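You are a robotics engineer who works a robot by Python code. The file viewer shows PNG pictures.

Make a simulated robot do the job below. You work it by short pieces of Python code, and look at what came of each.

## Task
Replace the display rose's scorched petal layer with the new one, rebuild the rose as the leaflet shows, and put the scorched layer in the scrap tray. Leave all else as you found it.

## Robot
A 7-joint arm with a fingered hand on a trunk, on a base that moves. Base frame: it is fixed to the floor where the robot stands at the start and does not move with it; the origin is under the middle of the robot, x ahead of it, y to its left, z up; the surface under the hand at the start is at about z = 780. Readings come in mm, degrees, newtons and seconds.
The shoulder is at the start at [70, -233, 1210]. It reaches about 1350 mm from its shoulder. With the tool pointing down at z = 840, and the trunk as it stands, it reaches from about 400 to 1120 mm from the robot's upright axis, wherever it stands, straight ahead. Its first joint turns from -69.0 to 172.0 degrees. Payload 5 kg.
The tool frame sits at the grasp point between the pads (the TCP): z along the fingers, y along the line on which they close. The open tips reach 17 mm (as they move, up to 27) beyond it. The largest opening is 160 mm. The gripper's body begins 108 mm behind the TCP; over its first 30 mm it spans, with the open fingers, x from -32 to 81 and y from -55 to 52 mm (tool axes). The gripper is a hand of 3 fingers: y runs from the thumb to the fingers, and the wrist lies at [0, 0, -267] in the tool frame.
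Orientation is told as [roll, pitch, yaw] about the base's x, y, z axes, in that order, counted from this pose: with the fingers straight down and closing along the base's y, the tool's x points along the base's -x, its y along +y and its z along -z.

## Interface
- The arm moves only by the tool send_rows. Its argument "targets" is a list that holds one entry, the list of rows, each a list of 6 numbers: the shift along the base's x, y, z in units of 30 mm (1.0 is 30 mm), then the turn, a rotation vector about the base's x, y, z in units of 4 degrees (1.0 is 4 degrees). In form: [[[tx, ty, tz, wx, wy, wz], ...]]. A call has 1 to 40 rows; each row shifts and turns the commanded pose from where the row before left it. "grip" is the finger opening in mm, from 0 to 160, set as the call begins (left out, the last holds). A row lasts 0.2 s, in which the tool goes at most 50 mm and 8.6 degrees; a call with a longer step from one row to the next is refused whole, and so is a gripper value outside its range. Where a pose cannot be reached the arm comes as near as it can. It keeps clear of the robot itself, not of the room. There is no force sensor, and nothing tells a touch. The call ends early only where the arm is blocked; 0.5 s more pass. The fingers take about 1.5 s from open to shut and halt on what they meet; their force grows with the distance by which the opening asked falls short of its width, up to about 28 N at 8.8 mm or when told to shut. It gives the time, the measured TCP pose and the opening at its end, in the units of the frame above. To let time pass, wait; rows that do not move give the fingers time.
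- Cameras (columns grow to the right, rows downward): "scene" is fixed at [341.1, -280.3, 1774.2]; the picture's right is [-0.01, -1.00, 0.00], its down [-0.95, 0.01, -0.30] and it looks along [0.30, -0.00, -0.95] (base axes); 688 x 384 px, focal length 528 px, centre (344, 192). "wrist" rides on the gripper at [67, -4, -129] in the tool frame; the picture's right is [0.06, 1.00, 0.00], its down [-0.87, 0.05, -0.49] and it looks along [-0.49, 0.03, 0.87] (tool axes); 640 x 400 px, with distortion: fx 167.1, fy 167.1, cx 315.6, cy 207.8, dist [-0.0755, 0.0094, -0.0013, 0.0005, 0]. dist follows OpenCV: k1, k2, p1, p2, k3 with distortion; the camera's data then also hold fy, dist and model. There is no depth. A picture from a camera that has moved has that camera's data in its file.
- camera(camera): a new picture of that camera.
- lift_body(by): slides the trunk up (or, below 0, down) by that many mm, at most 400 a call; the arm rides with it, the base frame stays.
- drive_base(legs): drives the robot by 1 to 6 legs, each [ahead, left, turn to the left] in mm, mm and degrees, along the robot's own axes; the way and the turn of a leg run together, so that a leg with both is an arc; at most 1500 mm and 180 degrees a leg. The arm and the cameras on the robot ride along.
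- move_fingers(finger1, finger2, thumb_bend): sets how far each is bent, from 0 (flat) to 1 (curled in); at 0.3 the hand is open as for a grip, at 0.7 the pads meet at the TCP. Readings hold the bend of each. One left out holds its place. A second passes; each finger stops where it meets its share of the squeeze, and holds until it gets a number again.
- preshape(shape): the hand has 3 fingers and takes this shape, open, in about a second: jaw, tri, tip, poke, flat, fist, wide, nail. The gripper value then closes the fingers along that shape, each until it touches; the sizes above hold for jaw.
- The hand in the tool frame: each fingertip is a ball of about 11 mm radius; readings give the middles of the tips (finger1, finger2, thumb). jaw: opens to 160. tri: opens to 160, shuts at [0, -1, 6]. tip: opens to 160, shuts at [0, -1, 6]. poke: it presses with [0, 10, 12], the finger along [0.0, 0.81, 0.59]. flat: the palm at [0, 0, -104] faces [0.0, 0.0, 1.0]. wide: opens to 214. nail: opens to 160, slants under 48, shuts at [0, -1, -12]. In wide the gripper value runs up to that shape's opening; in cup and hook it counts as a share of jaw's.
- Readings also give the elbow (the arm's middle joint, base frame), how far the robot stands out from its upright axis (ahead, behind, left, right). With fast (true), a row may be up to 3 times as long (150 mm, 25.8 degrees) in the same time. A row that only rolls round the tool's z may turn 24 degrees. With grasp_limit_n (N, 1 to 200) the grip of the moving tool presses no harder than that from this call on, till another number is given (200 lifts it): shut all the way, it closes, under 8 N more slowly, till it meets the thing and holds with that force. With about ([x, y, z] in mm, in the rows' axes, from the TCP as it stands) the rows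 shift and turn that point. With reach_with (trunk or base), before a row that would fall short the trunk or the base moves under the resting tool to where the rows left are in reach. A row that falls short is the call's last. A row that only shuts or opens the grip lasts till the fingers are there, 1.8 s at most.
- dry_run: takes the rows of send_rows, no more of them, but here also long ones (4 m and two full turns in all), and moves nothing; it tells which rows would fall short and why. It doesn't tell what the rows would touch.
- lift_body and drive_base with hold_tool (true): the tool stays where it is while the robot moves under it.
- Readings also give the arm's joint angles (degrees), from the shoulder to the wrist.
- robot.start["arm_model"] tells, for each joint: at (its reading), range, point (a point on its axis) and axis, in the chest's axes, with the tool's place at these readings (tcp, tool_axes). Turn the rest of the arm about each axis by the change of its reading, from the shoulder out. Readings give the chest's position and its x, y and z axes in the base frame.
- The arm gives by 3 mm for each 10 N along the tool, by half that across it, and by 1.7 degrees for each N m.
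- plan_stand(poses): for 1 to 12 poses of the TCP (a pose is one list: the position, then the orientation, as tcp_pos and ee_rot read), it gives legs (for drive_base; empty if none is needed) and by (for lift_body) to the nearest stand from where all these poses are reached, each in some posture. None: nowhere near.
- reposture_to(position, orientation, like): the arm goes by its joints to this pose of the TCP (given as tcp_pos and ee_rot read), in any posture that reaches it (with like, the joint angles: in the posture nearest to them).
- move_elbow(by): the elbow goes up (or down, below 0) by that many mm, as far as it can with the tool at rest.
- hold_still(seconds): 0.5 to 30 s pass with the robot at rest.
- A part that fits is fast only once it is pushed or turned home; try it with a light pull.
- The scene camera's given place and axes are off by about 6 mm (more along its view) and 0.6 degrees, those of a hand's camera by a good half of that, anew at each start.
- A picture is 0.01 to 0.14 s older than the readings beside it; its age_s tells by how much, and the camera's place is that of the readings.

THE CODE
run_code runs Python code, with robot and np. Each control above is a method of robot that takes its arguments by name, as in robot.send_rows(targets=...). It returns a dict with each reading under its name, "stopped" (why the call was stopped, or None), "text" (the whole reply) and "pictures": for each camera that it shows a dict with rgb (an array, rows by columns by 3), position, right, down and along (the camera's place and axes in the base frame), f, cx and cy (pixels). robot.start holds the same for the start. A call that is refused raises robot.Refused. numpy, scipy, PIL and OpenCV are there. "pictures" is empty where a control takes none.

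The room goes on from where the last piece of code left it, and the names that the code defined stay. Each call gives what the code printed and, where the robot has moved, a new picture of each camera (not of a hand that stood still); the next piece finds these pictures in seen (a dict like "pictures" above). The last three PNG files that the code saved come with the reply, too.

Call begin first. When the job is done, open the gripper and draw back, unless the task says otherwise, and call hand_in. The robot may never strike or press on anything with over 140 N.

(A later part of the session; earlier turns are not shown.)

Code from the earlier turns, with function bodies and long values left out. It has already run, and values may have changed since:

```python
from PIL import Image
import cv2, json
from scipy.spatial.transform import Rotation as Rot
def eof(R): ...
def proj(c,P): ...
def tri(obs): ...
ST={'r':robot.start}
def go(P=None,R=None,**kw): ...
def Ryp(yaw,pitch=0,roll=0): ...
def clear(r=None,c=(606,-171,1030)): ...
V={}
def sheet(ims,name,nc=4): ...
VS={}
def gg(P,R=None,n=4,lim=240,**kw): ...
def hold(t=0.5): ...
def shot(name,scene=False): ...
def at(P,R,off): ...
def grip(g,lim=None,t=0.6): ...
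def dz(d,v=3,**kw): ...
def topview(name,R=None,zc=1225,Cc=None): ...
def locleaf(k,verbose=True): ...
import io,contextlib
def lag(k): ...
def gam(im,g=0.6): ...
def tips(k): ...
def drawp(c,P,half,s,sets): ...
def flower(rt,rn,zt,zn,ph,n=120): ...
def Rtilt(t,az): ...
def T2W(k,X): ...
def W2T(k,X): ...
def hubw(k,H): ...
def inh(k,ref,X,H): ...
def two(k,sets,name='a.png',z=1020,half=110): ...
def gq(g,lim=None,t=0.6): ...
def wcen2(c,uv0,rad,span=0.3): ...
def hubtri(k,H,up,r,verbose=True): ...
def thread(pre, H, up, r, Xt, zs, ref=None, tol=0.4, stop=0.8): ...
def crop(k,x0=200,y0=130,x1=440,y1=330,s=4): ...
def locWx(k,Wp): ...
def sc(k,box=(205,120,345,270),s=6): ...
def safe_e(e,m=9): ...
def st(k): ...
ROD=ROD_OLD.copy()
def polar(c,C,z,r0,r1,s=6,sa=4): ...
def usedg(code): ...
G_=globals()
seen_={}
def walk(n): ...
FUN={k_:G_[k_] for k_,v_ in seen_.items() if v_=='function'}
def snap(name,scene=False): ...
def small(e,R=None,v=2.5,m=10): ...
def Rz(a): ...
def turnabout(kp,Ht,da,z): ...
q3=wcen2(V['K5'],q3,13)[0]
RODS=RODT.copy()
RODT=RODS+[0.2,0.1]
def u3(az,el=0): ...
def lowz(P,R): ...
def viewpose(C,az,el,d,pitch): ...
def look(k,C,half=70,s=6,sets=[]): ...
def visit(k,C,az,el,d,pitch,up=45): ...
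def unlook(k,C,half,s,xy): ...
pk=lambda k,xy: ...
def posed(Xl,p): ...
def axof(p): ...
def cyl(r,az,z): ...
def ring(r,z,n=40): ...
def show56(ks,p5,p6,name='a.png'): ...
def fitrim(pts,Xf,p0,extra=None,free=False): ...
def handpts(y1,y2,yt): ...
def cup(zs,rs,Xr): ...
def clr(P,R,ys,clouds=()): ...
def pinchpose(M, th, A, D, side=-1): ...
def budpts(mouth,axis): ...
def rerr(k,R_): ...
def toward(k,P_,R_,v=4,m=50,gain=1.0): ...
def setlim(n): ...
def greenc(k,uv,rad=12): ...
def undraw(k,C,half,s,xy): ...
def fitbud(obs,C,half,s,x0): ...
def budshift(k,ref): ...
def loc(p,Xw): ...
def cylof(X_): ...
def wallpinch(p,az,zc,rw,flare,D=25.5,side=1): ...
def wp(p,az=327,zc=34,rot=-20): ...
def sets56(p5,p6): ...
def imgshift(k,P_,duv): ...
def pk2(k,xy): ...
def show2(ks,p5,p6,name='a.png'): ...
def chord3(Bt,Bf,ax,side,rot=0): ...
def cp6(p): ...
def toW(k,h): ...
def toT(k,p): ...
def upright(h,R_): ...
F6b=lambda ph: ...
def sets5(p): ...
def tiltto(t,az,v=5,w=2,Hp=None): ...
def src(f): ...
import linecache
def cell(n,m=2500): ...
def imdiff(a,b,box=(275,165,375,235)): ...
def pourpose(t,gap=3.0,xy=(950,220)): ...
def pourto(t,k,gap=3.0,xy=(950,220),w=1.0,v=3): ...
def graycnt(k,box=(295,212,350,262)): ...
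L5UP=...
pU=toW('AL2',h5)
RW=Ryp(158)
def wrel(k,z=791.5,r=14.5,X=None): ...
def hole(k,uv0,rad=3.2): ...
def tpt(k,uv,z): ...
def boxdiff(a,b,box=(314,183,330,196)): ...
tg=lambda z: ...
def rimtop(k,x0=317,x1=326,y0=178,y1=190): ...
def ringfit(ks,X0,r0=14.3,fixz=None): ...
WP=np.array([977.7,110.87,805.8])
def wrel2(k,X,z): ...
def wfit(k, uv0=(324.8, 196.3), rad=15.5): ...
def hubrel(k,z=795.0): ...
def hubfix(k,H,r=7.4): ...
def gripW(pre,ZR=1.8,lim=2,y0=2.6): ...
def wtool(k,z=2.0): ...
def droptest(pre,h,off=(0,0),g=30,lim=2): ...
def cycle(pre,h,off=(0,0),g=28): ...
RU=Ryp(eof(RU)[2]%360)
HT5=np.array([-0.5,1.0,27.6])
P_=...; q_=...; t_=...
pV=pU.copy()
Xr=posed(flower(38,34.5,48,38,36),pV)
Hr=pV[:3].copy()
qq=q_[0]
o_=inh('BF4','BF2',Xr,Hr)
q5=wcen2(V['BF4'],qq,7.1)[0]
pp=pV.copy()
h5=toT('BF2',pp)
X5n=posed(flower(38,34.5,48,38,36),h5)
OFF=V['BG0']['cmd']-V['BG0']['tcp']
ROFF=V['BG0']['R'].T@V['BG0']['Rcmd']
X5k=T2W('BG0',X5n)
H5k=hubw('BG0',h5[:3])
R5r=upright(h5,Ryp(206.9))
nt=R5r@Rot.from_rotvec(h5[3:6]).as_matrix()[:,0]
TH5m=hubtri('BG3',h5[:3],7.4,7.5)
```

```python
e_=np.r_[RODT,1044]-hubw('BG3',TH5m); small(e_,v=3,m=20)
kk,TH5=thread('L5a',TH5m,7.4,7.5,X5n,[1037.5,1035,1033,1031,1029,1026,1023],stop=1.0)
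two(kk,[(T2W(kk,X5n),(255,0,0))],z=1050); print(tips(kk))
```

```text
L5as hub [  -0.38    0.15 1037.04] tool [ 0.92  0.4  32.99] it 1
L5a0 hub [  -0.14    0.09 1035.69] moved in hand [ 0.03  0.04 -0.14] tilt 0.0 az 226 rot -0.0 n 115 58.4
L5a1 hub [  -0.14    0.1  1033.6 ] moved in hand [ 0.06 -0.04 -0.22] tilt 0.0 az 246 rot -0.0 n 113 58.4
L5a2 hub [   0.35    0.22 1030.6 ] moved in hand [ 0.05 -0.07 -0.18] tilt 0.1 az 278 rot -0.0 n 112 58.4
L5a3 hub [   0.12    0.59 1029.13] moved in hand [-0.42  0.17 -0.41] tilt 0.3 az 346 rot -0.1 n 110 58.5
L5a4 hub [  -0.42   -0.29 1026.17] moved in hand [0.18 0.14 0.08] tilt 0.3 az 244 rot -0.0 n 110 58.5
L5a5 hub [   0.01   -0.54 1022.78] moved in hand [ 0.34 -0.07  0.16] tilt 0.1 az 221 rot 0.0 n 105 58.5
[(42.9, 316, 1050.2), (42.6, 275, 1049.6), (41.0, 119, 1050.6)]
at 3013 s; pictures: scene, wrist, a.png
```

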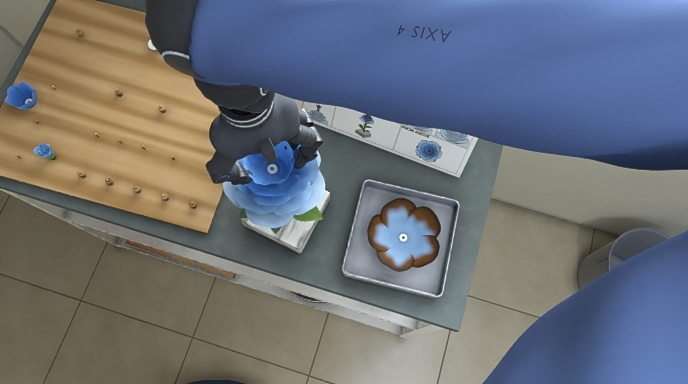

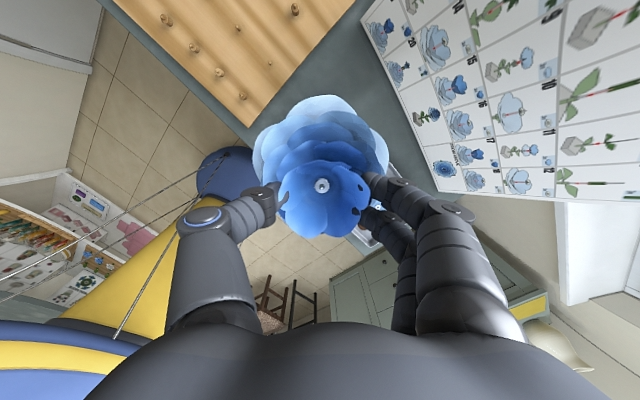

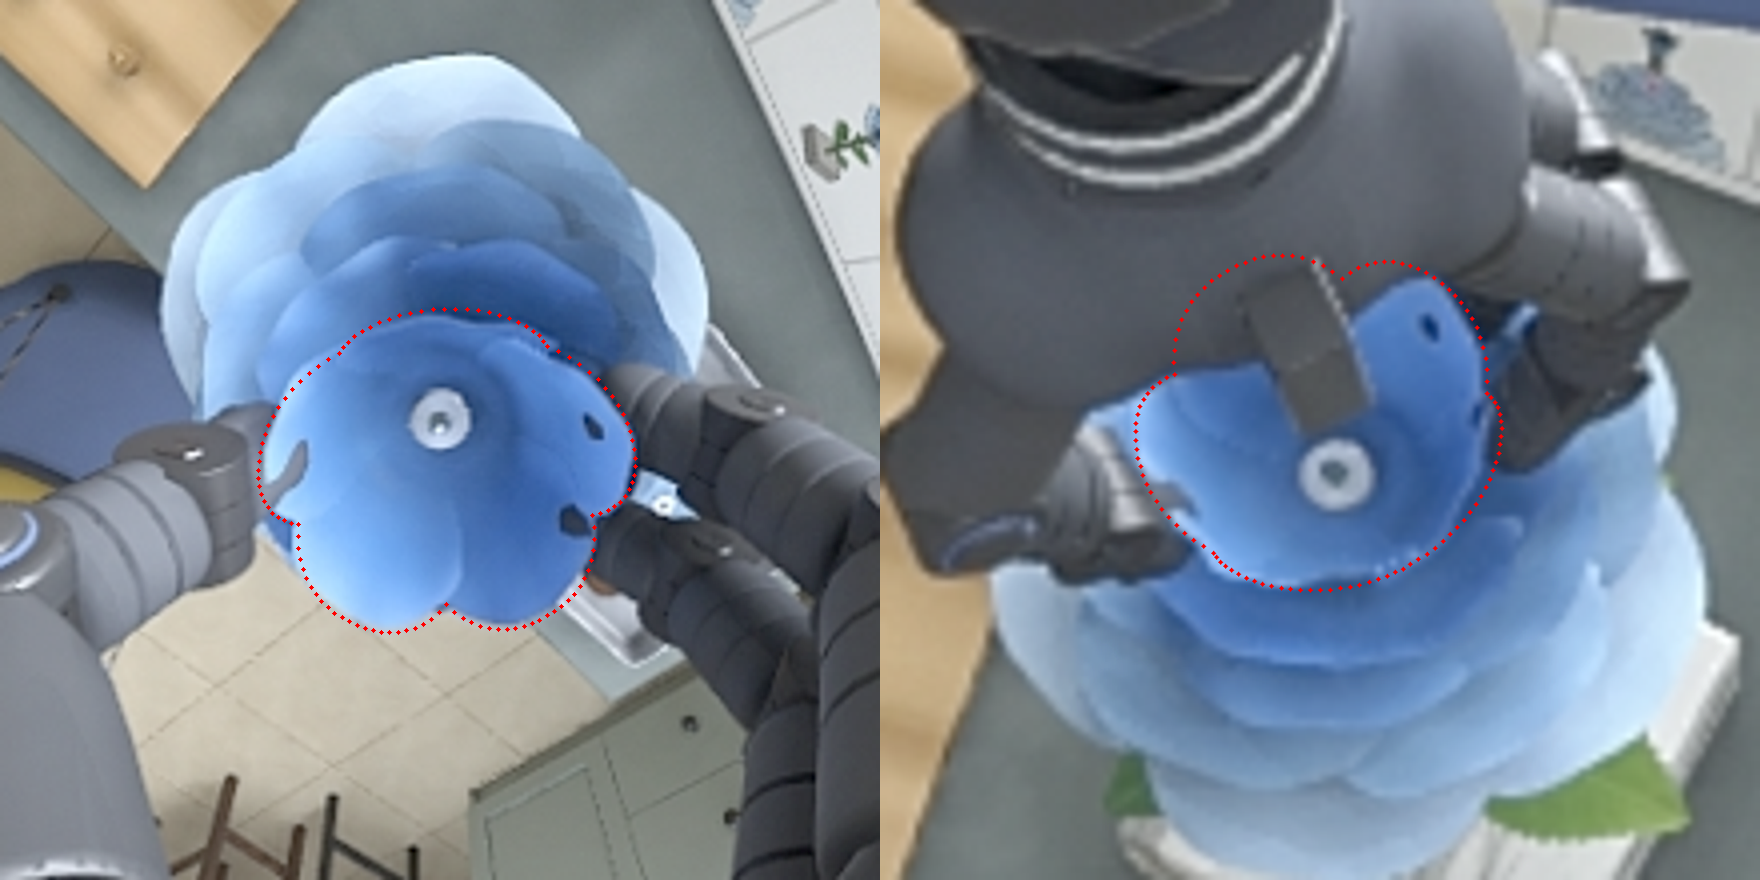

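```python
gq(61,3,0.8); shot('BH0',True); lag('BH0'); gq(67,200,1.0); shot('BH1',True); lag('BH1')
for k_ in ('BH0','BH1'):
    try: hubtri(k_,W2T(k_,np.r_[RODT,1007])[0],7.4,7.5)
    except Exception as ex_: print(ex_)
small([0,0,9],v=2); gq(90,200); dz(25,v=8,quiet=True); shot('BH2',True); lag('BH2'); hubtri('BH2',W2T('BH2',np.r_[RODT,1007])[0],7.4,7.5)
X5r=flower(38,34.5,48,38,32.2)+np.r_[RODT,1007]
sheet([drawp(V[k_],np.r_[RODT,1030],75,4,[(X5r,(255,0,0))]) for k_ in ('BH0','BH1','BH2')],'a.png',3)
drawp(VS['BH2'],np.r_[RODT,1030],60,8,[(X5r,(255,0,0))]).save('b.png')
```

```text
BH0 tri [ 616.4  -176.79 1021.07] [0.3, 0.3] tool [ 2.77  1.14 42.24] px [322.25 180.83] [ 7.65 38.  ] [ 8.55 34.  ]
BH1 tri [ 614.15 -176.27 1016.59] [0.4, 0.4] tool [ 0.98 -0.42 46.72] px [320.66 180.85] [13.16 47.  ] [ 9.84 48.  ]
  ERR [-0.39 -4.45 -0.88]
BH2 tri [ 614.57 -175.69 1015.62] [0.2, 0.2] tool [ 1.19 -1.41 81.48] px [319.17 170.89] [11.64 48.  ] [ 9.8 48. ]
at 3022 s; pictures: scene, wrist, a.png, b.png
```

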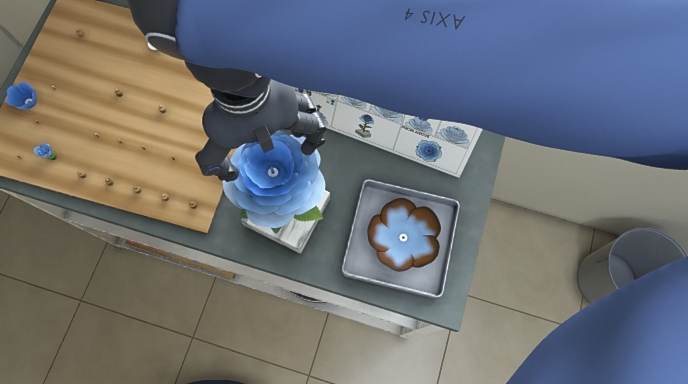

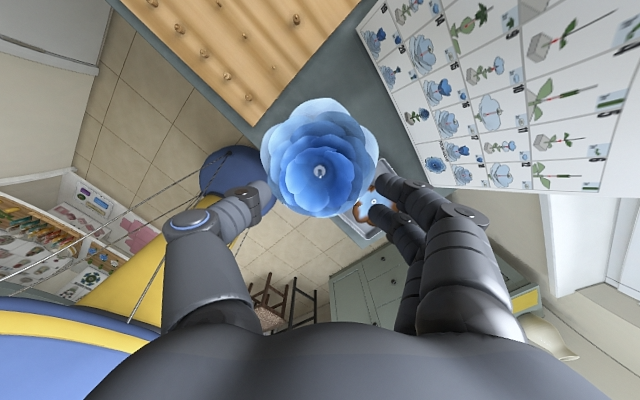

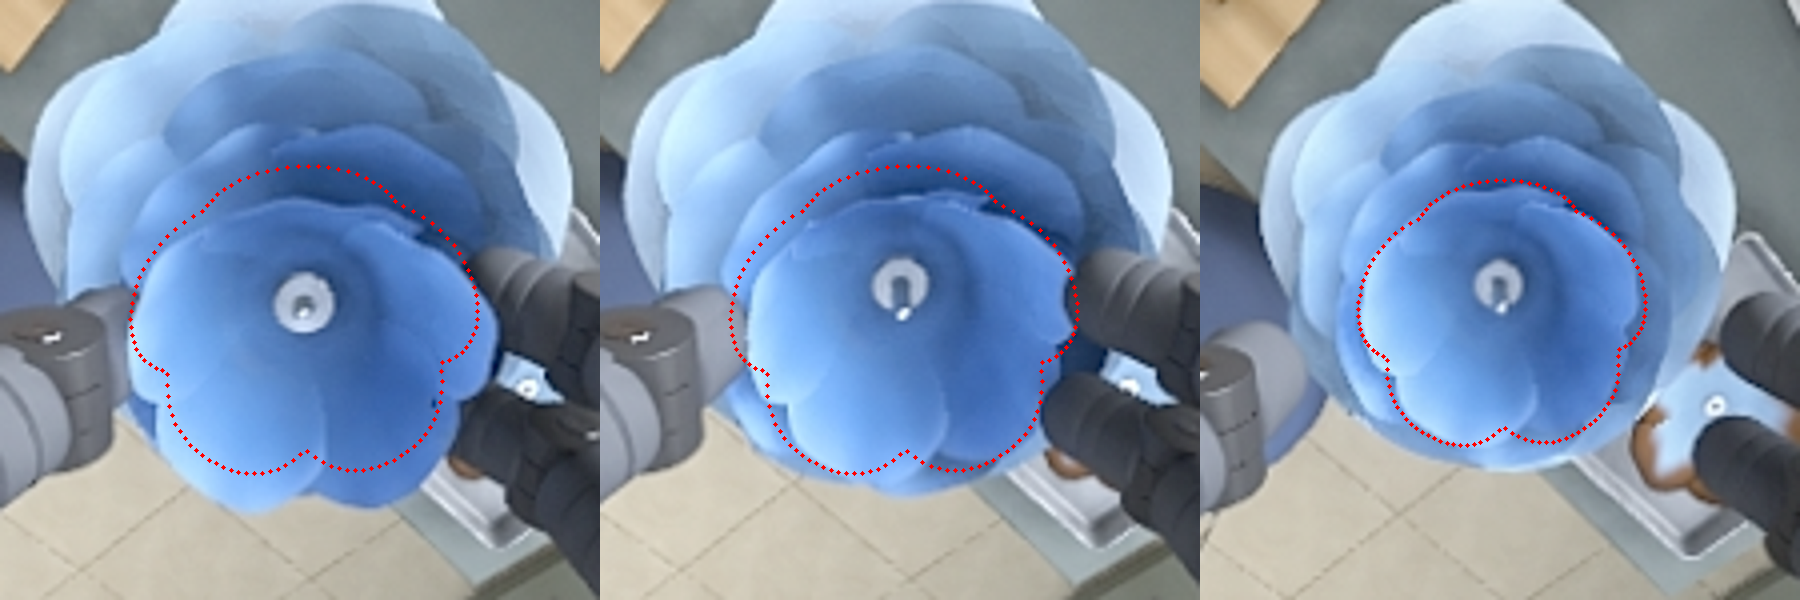

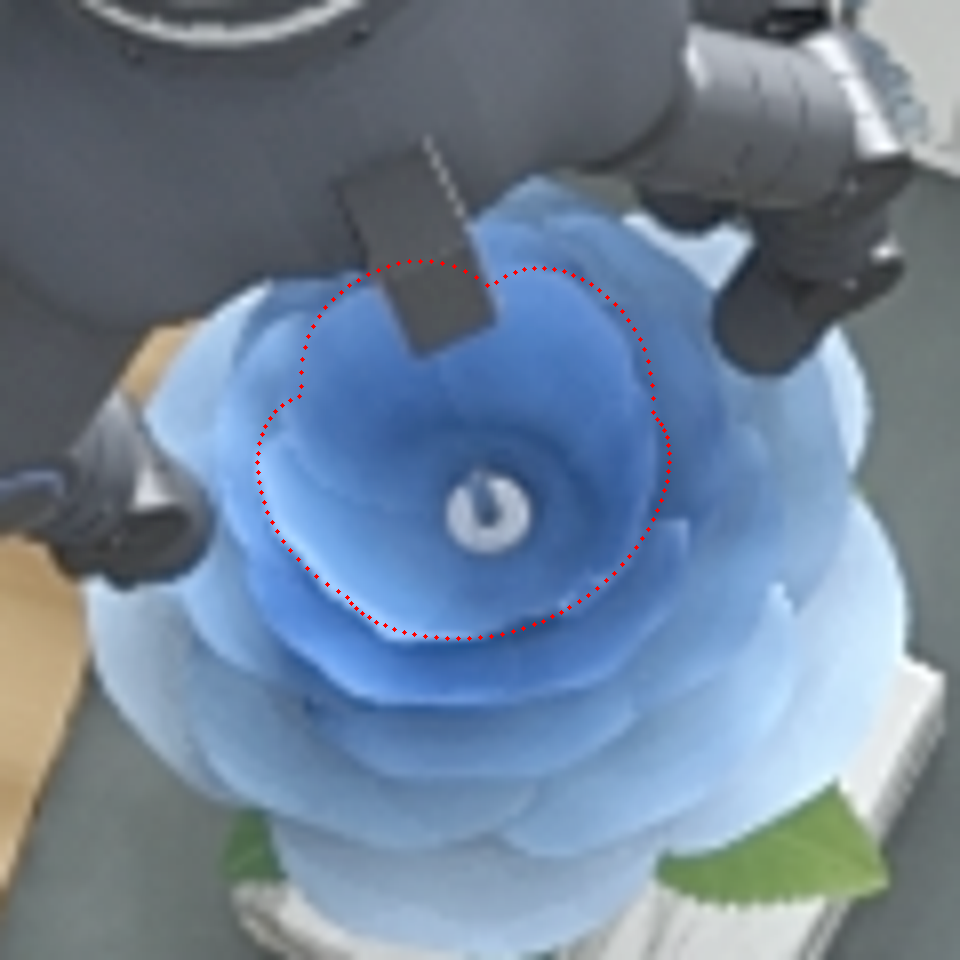

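```python
gq(130,200); dz(12,v=8,quiet=True)
with contextlib.redirect_stdout(io.StringIO()): topview('BI0',Ryp(200)@ROFF,1225)
lag('BI0'); print(V['BI0']['position'],V['BI0']['tcp']); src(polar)
sheet([polar(V['BI0'],ROD,1047,20,60),polar(V['BI0'],ROD,1036,25,70),polar(V['M2'],ROD,1036,25,70)],'a.png',1)
X4r=flower(48,44,49,38,68)+np.r_[RODT,997.3]
sheet([drawp(V['BI0'],np.r_[ROD[:2],1020],75,6,[]),drawp(V['BI0'],np.r_[ROD[:2],1020],75,6,[(X4r,(255,0,255)),(X5r,(255,0,0))])],'b.png',2)
```

```text
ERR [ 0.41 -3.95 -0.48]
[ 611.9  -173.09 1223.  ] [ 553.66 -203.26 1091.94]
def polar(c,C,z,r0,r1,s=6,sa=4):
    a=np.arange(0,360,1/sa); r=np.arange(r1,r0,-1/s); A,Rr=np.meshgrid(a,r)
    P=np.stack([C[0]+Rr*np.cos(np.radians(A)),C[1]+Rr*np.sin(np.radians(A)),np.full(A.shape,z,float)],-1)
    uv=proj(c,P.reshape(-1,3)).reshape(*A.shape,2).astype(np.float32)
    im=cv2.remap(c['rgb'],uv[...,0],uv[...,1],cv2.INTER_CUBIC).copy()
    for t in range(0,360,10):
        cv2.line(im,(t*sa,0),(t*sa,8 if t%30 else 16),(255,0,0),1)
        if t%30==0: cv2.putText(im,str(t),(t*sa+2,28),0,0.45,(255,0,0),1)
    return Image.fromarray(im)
at 3026 s; pictures: scene, wrist, a.png, b.png
```

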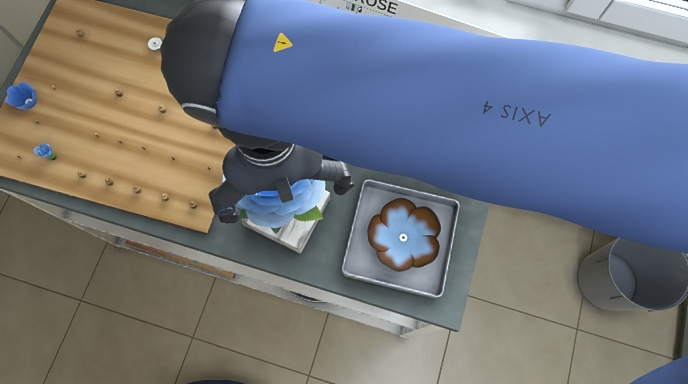

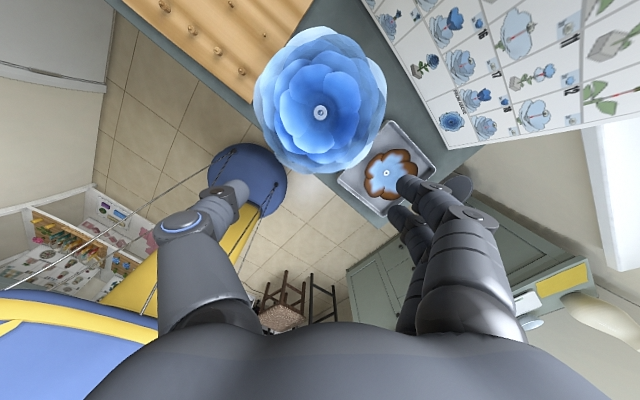

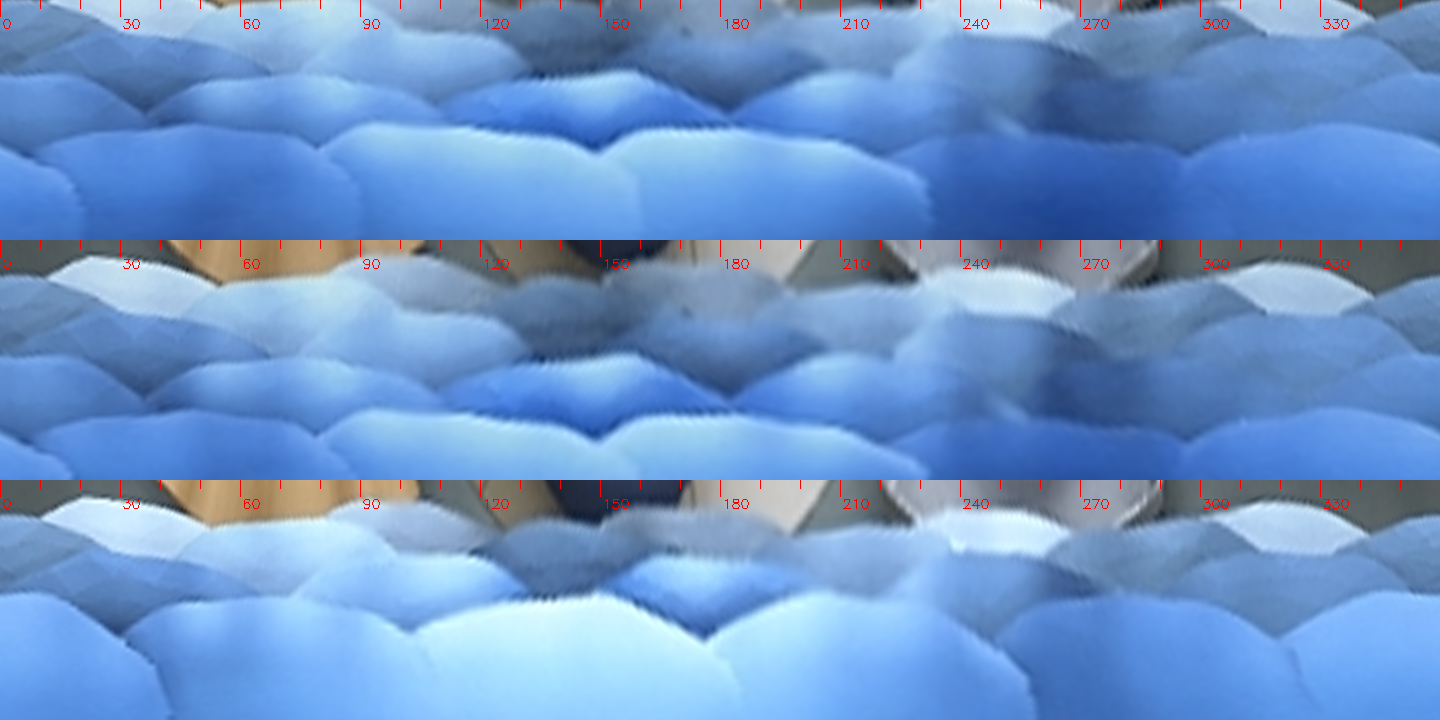

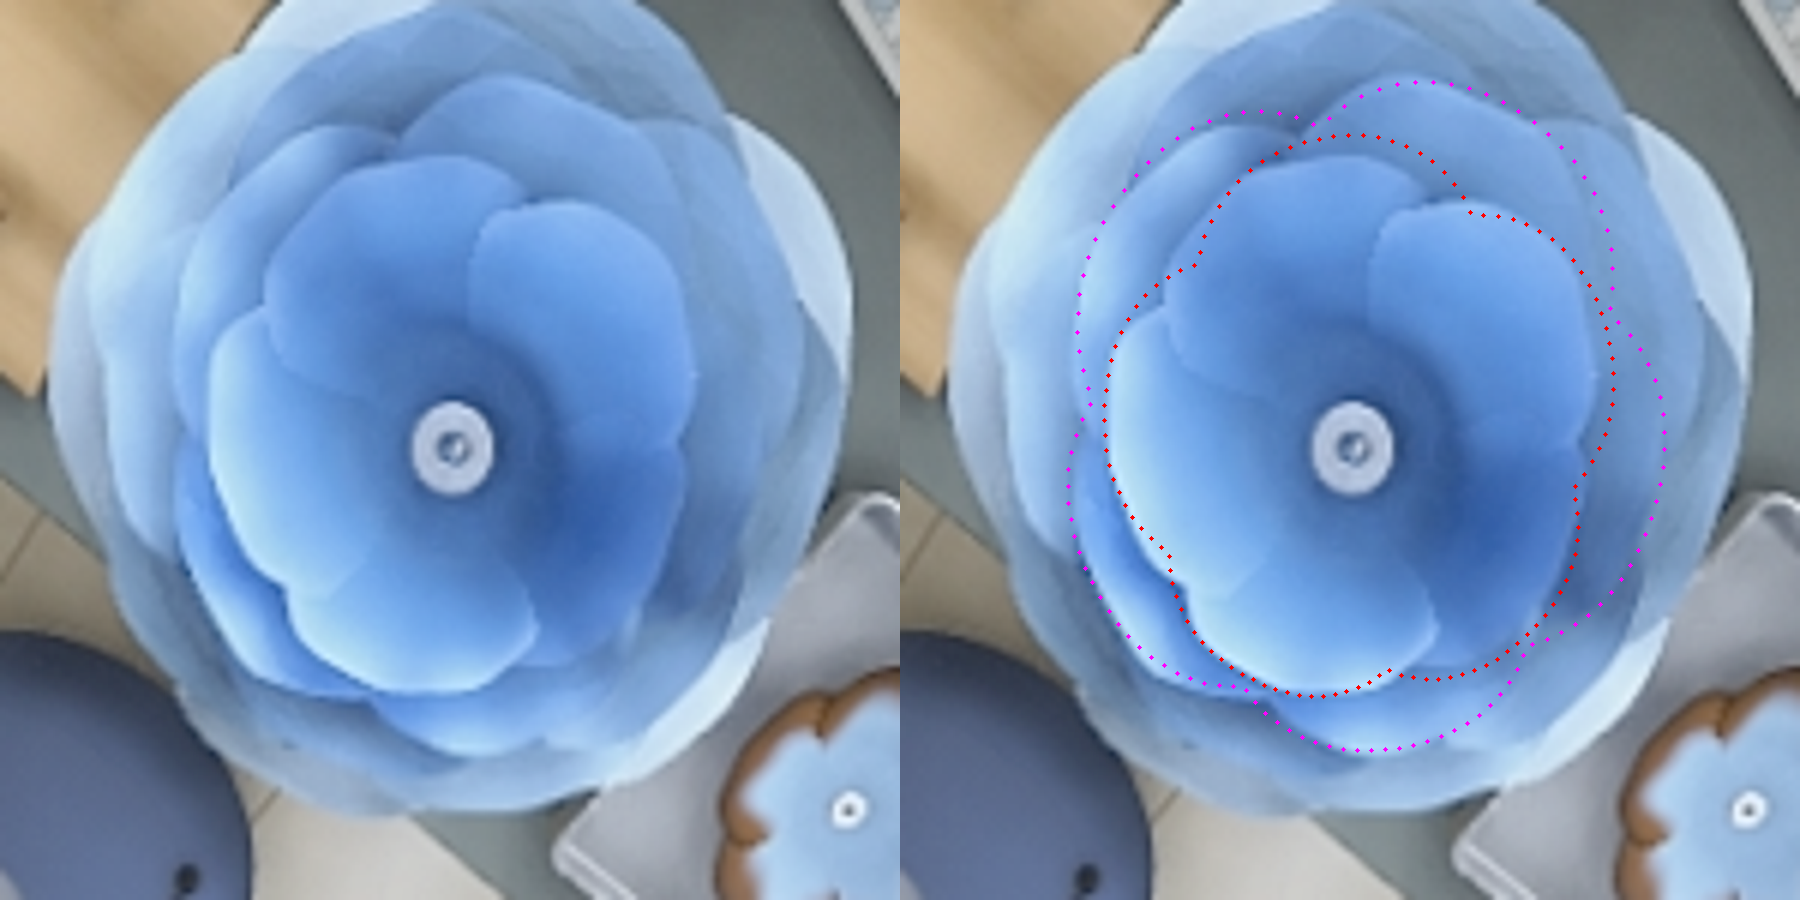

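```python
with contextlib.redirect_stdout(io.StringIO()):
    go(np.r_[600,-170,1135],None,v=15); gg(np.r_[740,60,1125],Ryp(175)@ROFF,n=4,v=25,w=6); gg(np.r_[WP[:2],900],RW@ROFF,n=4,v=25,w=6,lim=220)
gq(40,200); shot('BJ0'); print(V['BJ0']['tcp'],rerr('BJ0',RW),clear(),ST['r']['joint angles'])
P_,t_,q_=wrel2('BJ0',WP,805.8); print(P_,t_)
toward('BJ0',np.r_[WP[:2],860],RW,v=8,m=50); shot('BJ1'); toward('BJ1',at(WP,RW,[0,2.6,20]),RW,v=6,m=50); gq(36,200)
gripW('BK'); w_=wfit('BKb',(324.5,197.5),16); small([0,0,4],v=1); small([0,0,7],v=1.5); shot('BKl'); print(wfit('BKl',(324.5,197.5),16)-w_,ST['r']['opening'],wtool('BKl'))
sheet([gam(crop(k_,290,165,355,230,9),0.7) for k_ in ('BKa','BKb','BKl')],'a.png',3)
```

```text
[977.57 110.26 898.73] [-0.07  0.08 -0.46] [388, 379, 487, 474, 466] [93.5, 1.3, -124.3, 51.8, -63.7, 23.0, -103.7]
[977.94 111.09 805.8 ] [-0.05 -0.75 92.93]
pre [0.4  2.84 1.92] [979.01 113.97 807.71] 3
[325.41 196.7   16.01] 20.2 [[14.7, 20.0, 6.2], [-15.6, 19.8, 5.5], [-0.3, -21.2, 4.9]]
[-0.09  0.   -0.05] 20.5 [0.01 3.4  2.  ]
at 3063 s; pictures: scene, wrist, a.png
```

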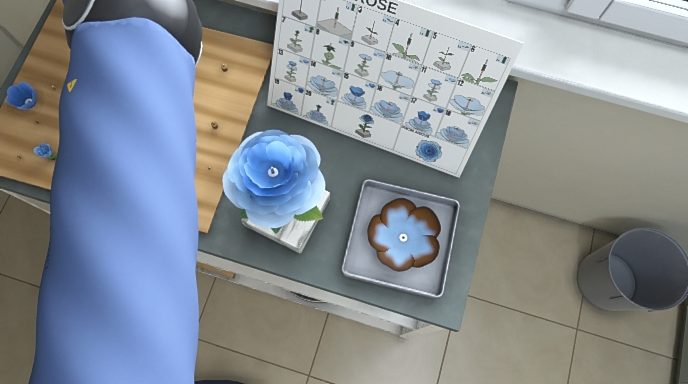

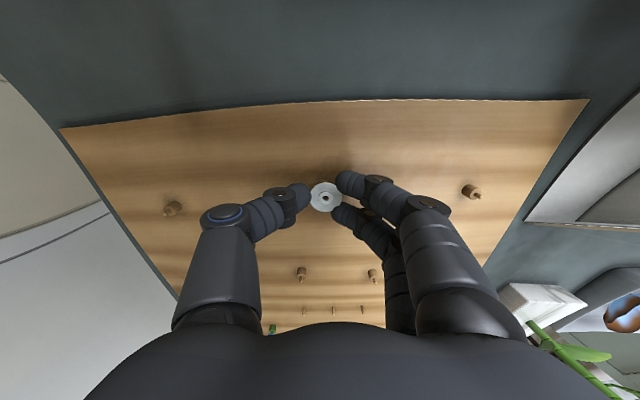

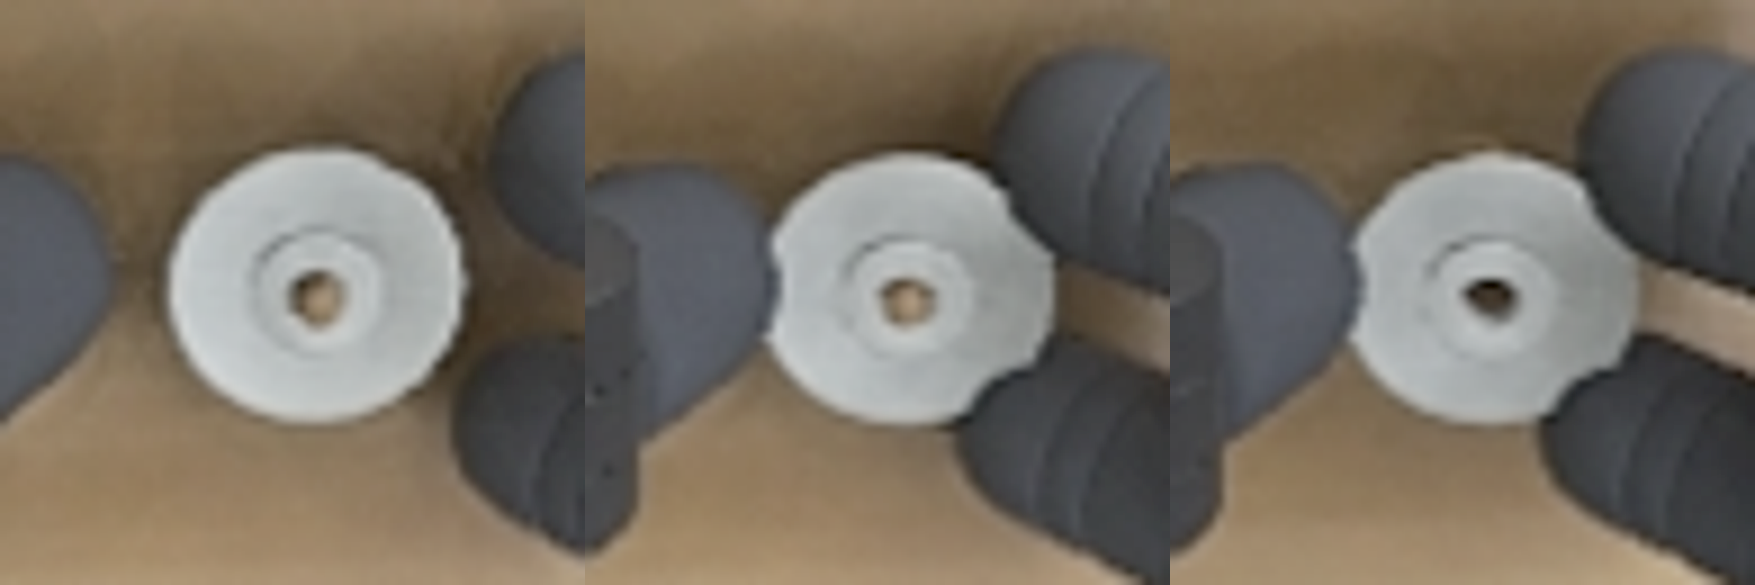

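```python
w0=wfit('BKl',(324.5,197.5),16); dz(30,v=6,quiet=True); hold(3); shot('BL0'); d_=wfit('BL0',(324.5,197.5),16)-w0; print(d_,ST['r']['opening']); assert np.abs(d_).max()<0.4
ROFF=V['BL0']['R'].T@V['BL0']['Rcmd']; Wt=wtool('BL0'); RWr=Ryp(226)
with contextlib.redirect_stdout(io.StringIO()):
    gg(np.r_[800,100,880],Ryp(180)@ROFF,n=3,v=15,w=4,lim=220)
shot('BL1'); d_=wfit('BL1',(324.5,197.5),16)-w0; print(d_,ST['r']['opening']); assert np.abs(d_).max()<0.5
with contextlib.redirect_stdout(io.StringIO()):
    gg(np.r_[740,40,1120],Ryp(205)@ROFF,n=3,v=15,w=4); gg(at(np.r_[RODT,1110],RWr,Wt),RWr@ROFF,n=4,v=15,w=4)
shot('BL2',True); locleaf('BL2'); print(wfit('BL2',(324.5,197.5),16)-w0,ST['r']['opening'],ST['r']['joint angles'],rerr('BL2',RWr))
toward('BL2',at(np.r_[RODT,1085],RWr,Wt),RWr,v=5,m=35); shot('BL3',True); locleaf('BL3'); print(T2W('BL3',Wt)[0]-np.r_[RODT,0],rerr('BL3',RWr))
RODL=np.array([np.r_[RODT,z_] for z_ in (1014.5,1032.3)])
sheet([drawp(V['BL3'],np.array([322,188]),40,11,[(RODL,(255,0,0)),(RODL[0]+ring(7.5,0,16),(255,0,255))]),drawp(VS['BL3'],np.r_[RODT,1060],40,11,[(RODL,(255,0,0)),(T2W('BL3',Wt)[0]+ring(14.5,0,24),(0,255,0))])],'a.png',2)
```

```text
ERR [ 1.23 -3.52 -1.33]
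[-0.31 -0.06 -0.16] 20.5
[ 0.19  0.08 -0.09] 20.5
BL2 n 53 tcp [ 612.67 -175.48 1109.93] rot [  -0.14    0.23 -134.02] sd [0.27 0.3  0.26] rms 0.06
[ 0.34  0.28 -0.16] 20.5 [124.9, 47.3, -126.5, 126.7, -68.9, 12.5, -151.9] [-0.26  0.07  0.02]
BL3 n 54 tcp [ 613.91 -173.81 1085.98] rot [  -0.11    0.24 -134.02] sd [0.25 0.28 0.25] rms 0.09
[   1.51    0.13 1083.98] [-0.25  0.09  0.02]
at 3088 s; pictures: scene, wrist, a.png
```

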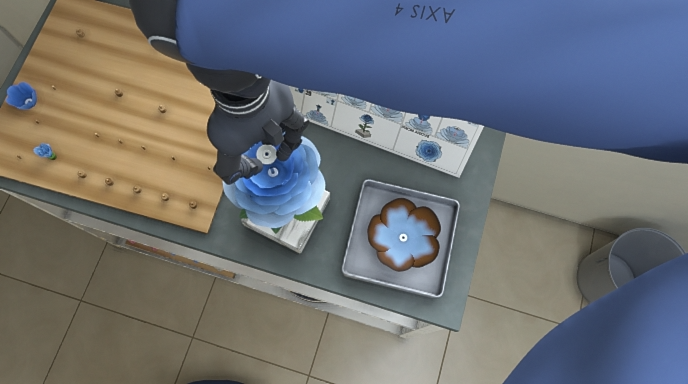

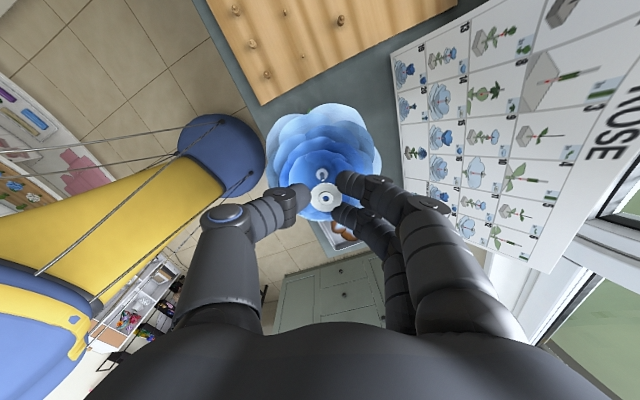

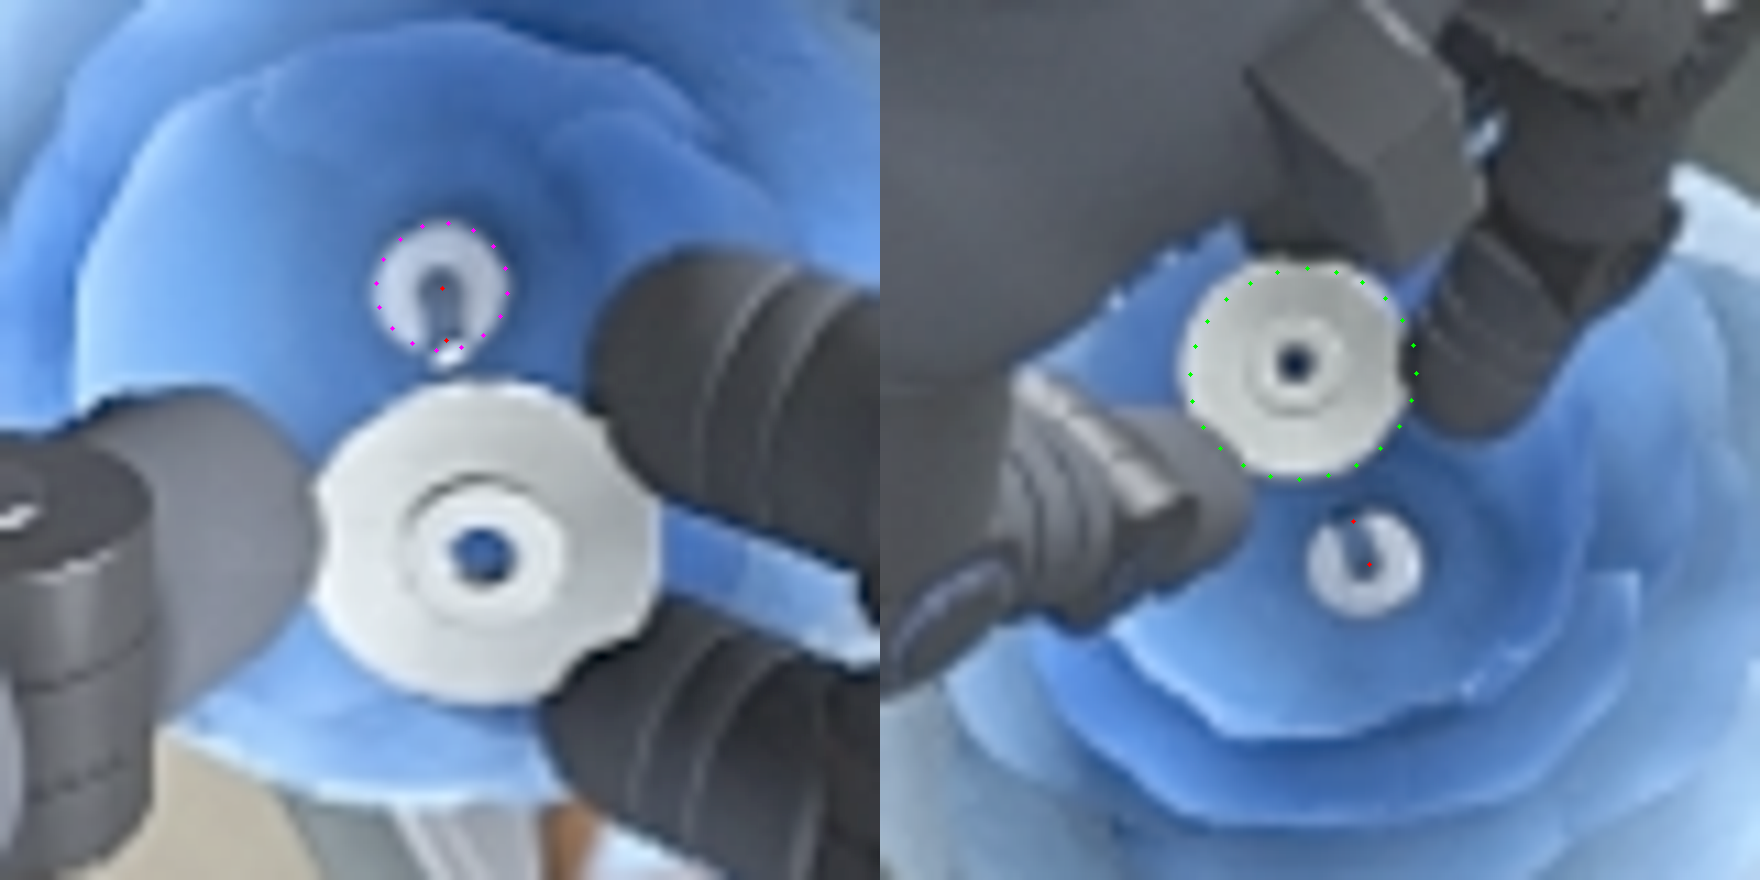

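```python
def darkc(c,uv0,rad,ch=0):
    I=cv2.GaussianBlur(c['rgb'][...,ch].astype(np.float32),(0,0),0.4); uv=np.array(uv0,float)
    for it in range(5):
        x0,y0=np.round(uv).astype(int); R_=int(rad)+3; P_=I[y0-R_:y0+R_+1,x0-R_:x0+R_+1]; yy,xx=np.mgrid[-R_:R_+1,-R_:R_+1]; d_=np.hypot(xx+x0-uv[0],yy+y0-uv[1])
        bg=np.median(P_[(d_>rad+0.8)&(d_<rad+2)]); w=np.clip(bg*0.9-P_,0,None)*np.clip(rad+1.4-d_,0,1); uv=np.array([x0+(w*xx).sum()/w.sum(),y0+(w*yy).sum()/w.sum()])
    return uv
def whole(k):
    X=T2W(k,Wt+[0,0,1.3])[0]; a_=darkc(V[k],proj(V[k],X)[0],3.1); b_=darkc(VS[k],proj(VS[k],X)[0],2.0); P,e=tri([(V[k],a_),(VS[k],b_)]); return P,W2T(k,P)[0],e,a_
for k_ in ('BL2','BL3'):
    print(k_,whole(k_)); hubtri(k_,W2T(k_,np.r_[RODT,1007.2])[0],7.4,7.5)
org=np.array([322,188])-40; a_=org+np.array([441,287])/11-0.5; b_=np.round(proj(VS['BL3'],np.r_[RODT,1060])[0])-40+np.array([1364-880,563])/11-0.5
print('rod base',tri([(V['BL3'],a_),(VS['BL3'],b_)]))
P,Th,e,a_=whole('BL3'); small(np.r_[RODT,1070]-P,v=3,m=20); shot('BM0',True); lag('BM0'); print(whole('BM0'),V['BM0']['tcp'])
sheet([drawp(V['BM0'],np.array([322,188]),40,11,[(RODL,(255,0,0)),(RODL[0]+ring(7.5,0,16),(255,0,255))]),drawp(VS['BM0'],np.r_[RODT,1060],40,11,[(RODL,(255,0,0))])],'a.png',2)
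```

```text
BL2 (array([ 615.2 , -177.21, 1111.11]), array([ 0.52,  3.02, -1.18]), [0.4, 0.4], array([325.6 , 198.22]))
BL2 tri [ 614.52 -175.76 1015.87] [0.3, 0.3] tool [  0.67   1.76 101.46] px [321.21 167.01] [10.94 48.  ] [ 9.73 48.  ]
BL3 (array([ 616.52, -175.62, 1087.11]), array([ 0.52,  3.14, -1.14]), [0.3, 0.3], array([325.52, 198.15]))
BL3 tri [ 614.37 -175.76 1015.74] [0.2, 0.2] tool [-1.41  1.83 77.63] px [321.58 174.  ] [11.79 48.  ] [ 9.61 48.  ]
rod base (array([ 614.68, -175.53, 1015.34]), [0.1, 0.1])
(array([ 614.28, -176.97, 1070.7 ]), array([ 0.65,  2.93, -1.28]), [0.4, 0.4], array([325.52, 198.12])) [ 611.72 -175.4  1069.43]
at 3090 s; pictures: scene, wrist, a.png
```

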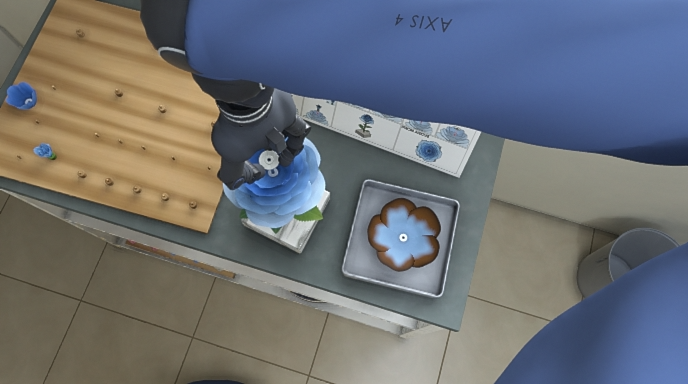

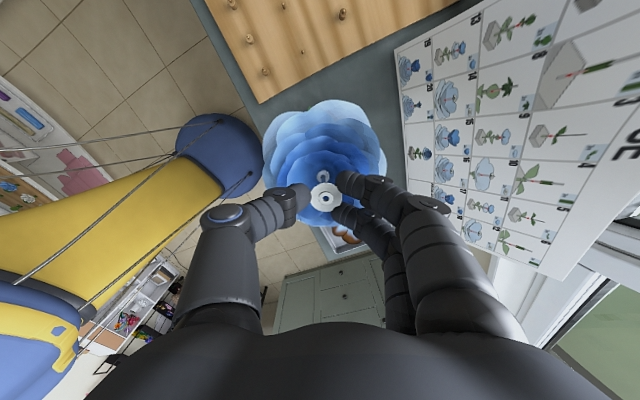

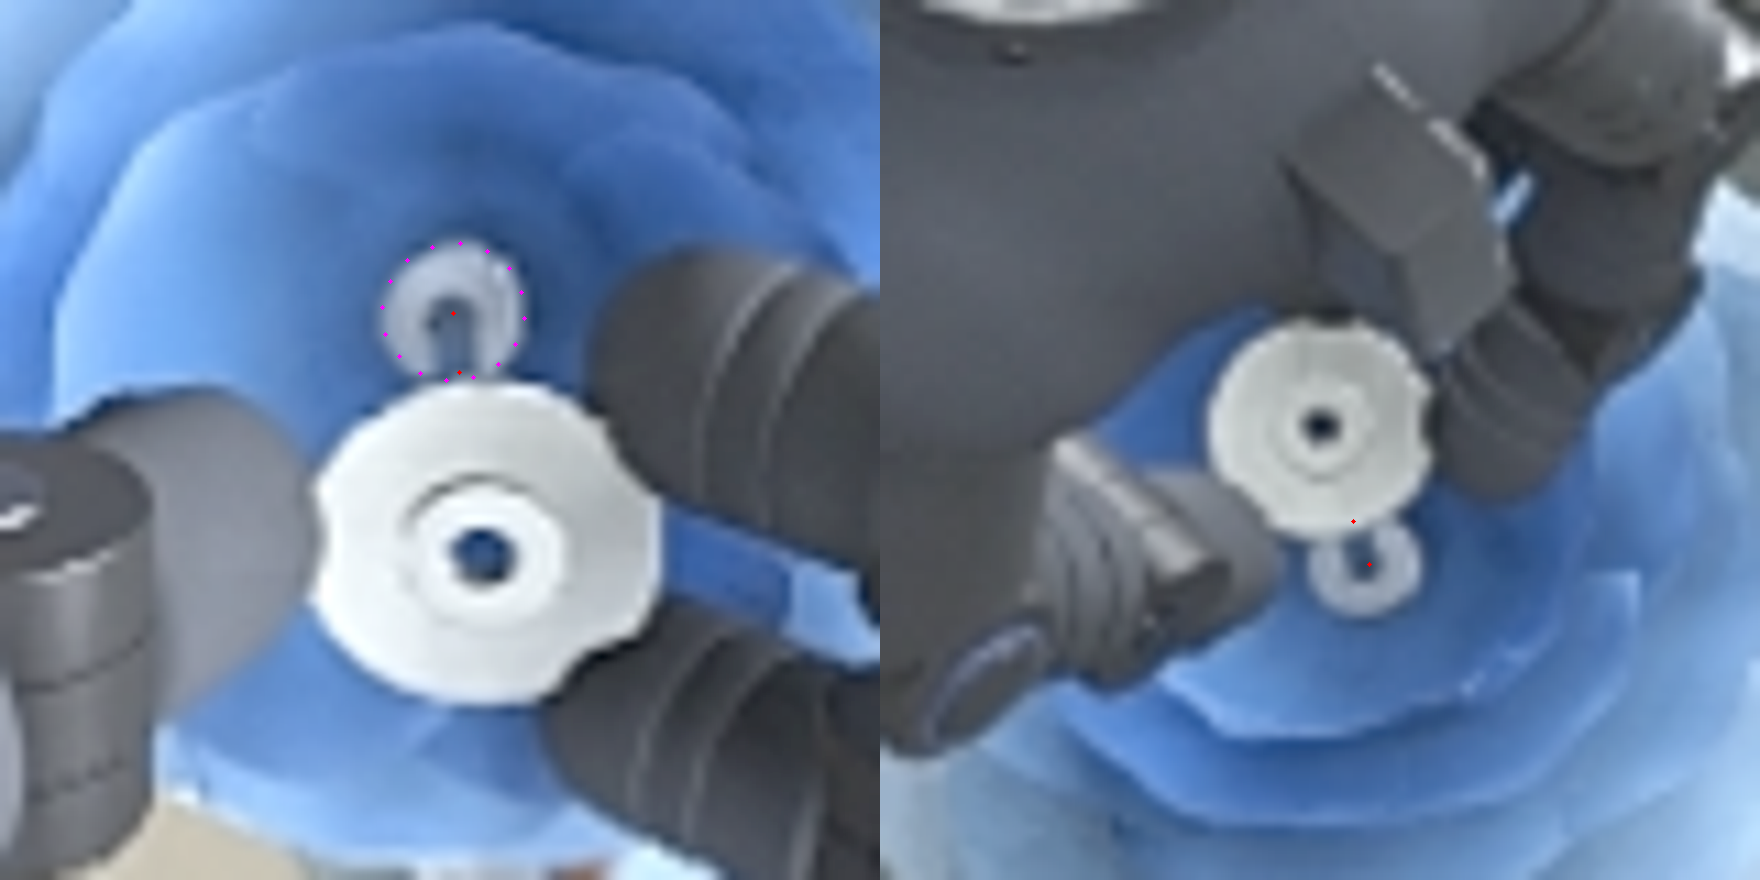

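```python
def zc(k,uv,h=22,s=14):
    x0,y0=int(uv[0])-h,int(uv[1])-h; I=V[k]['rgb'][y0:y0+2*h,x0:x0+2*h].astype(np.float32); g_=I[...,0]; lo_,hi_=np.percentile(g_[h-9:h+9,h-9:h+9],(8,99.5)); I=np.clip((I-(2*lo_-hi_))/(2*(hi_-lo_))*255,0,255)
    return Image.fromarray(I.astype(np.uint8)).resize((2*h*s,2*h*s),Image.BICUBIC)
q16=wcen2(V['K5'],q3,13)[0]; print(q16)
sheet([zc('K5',q16),zc('C3',proj(V['C3'],np.array([706.8,281,791]))[0]),zc('BM0',(325,197)),zc('AN2',(323,200)),zc('AS2',(317,227)),zc('AS0',(326,102))],'a.png',3)
```

```text
[323.64 192.85]
at 3090 s; pictures: a.png
```

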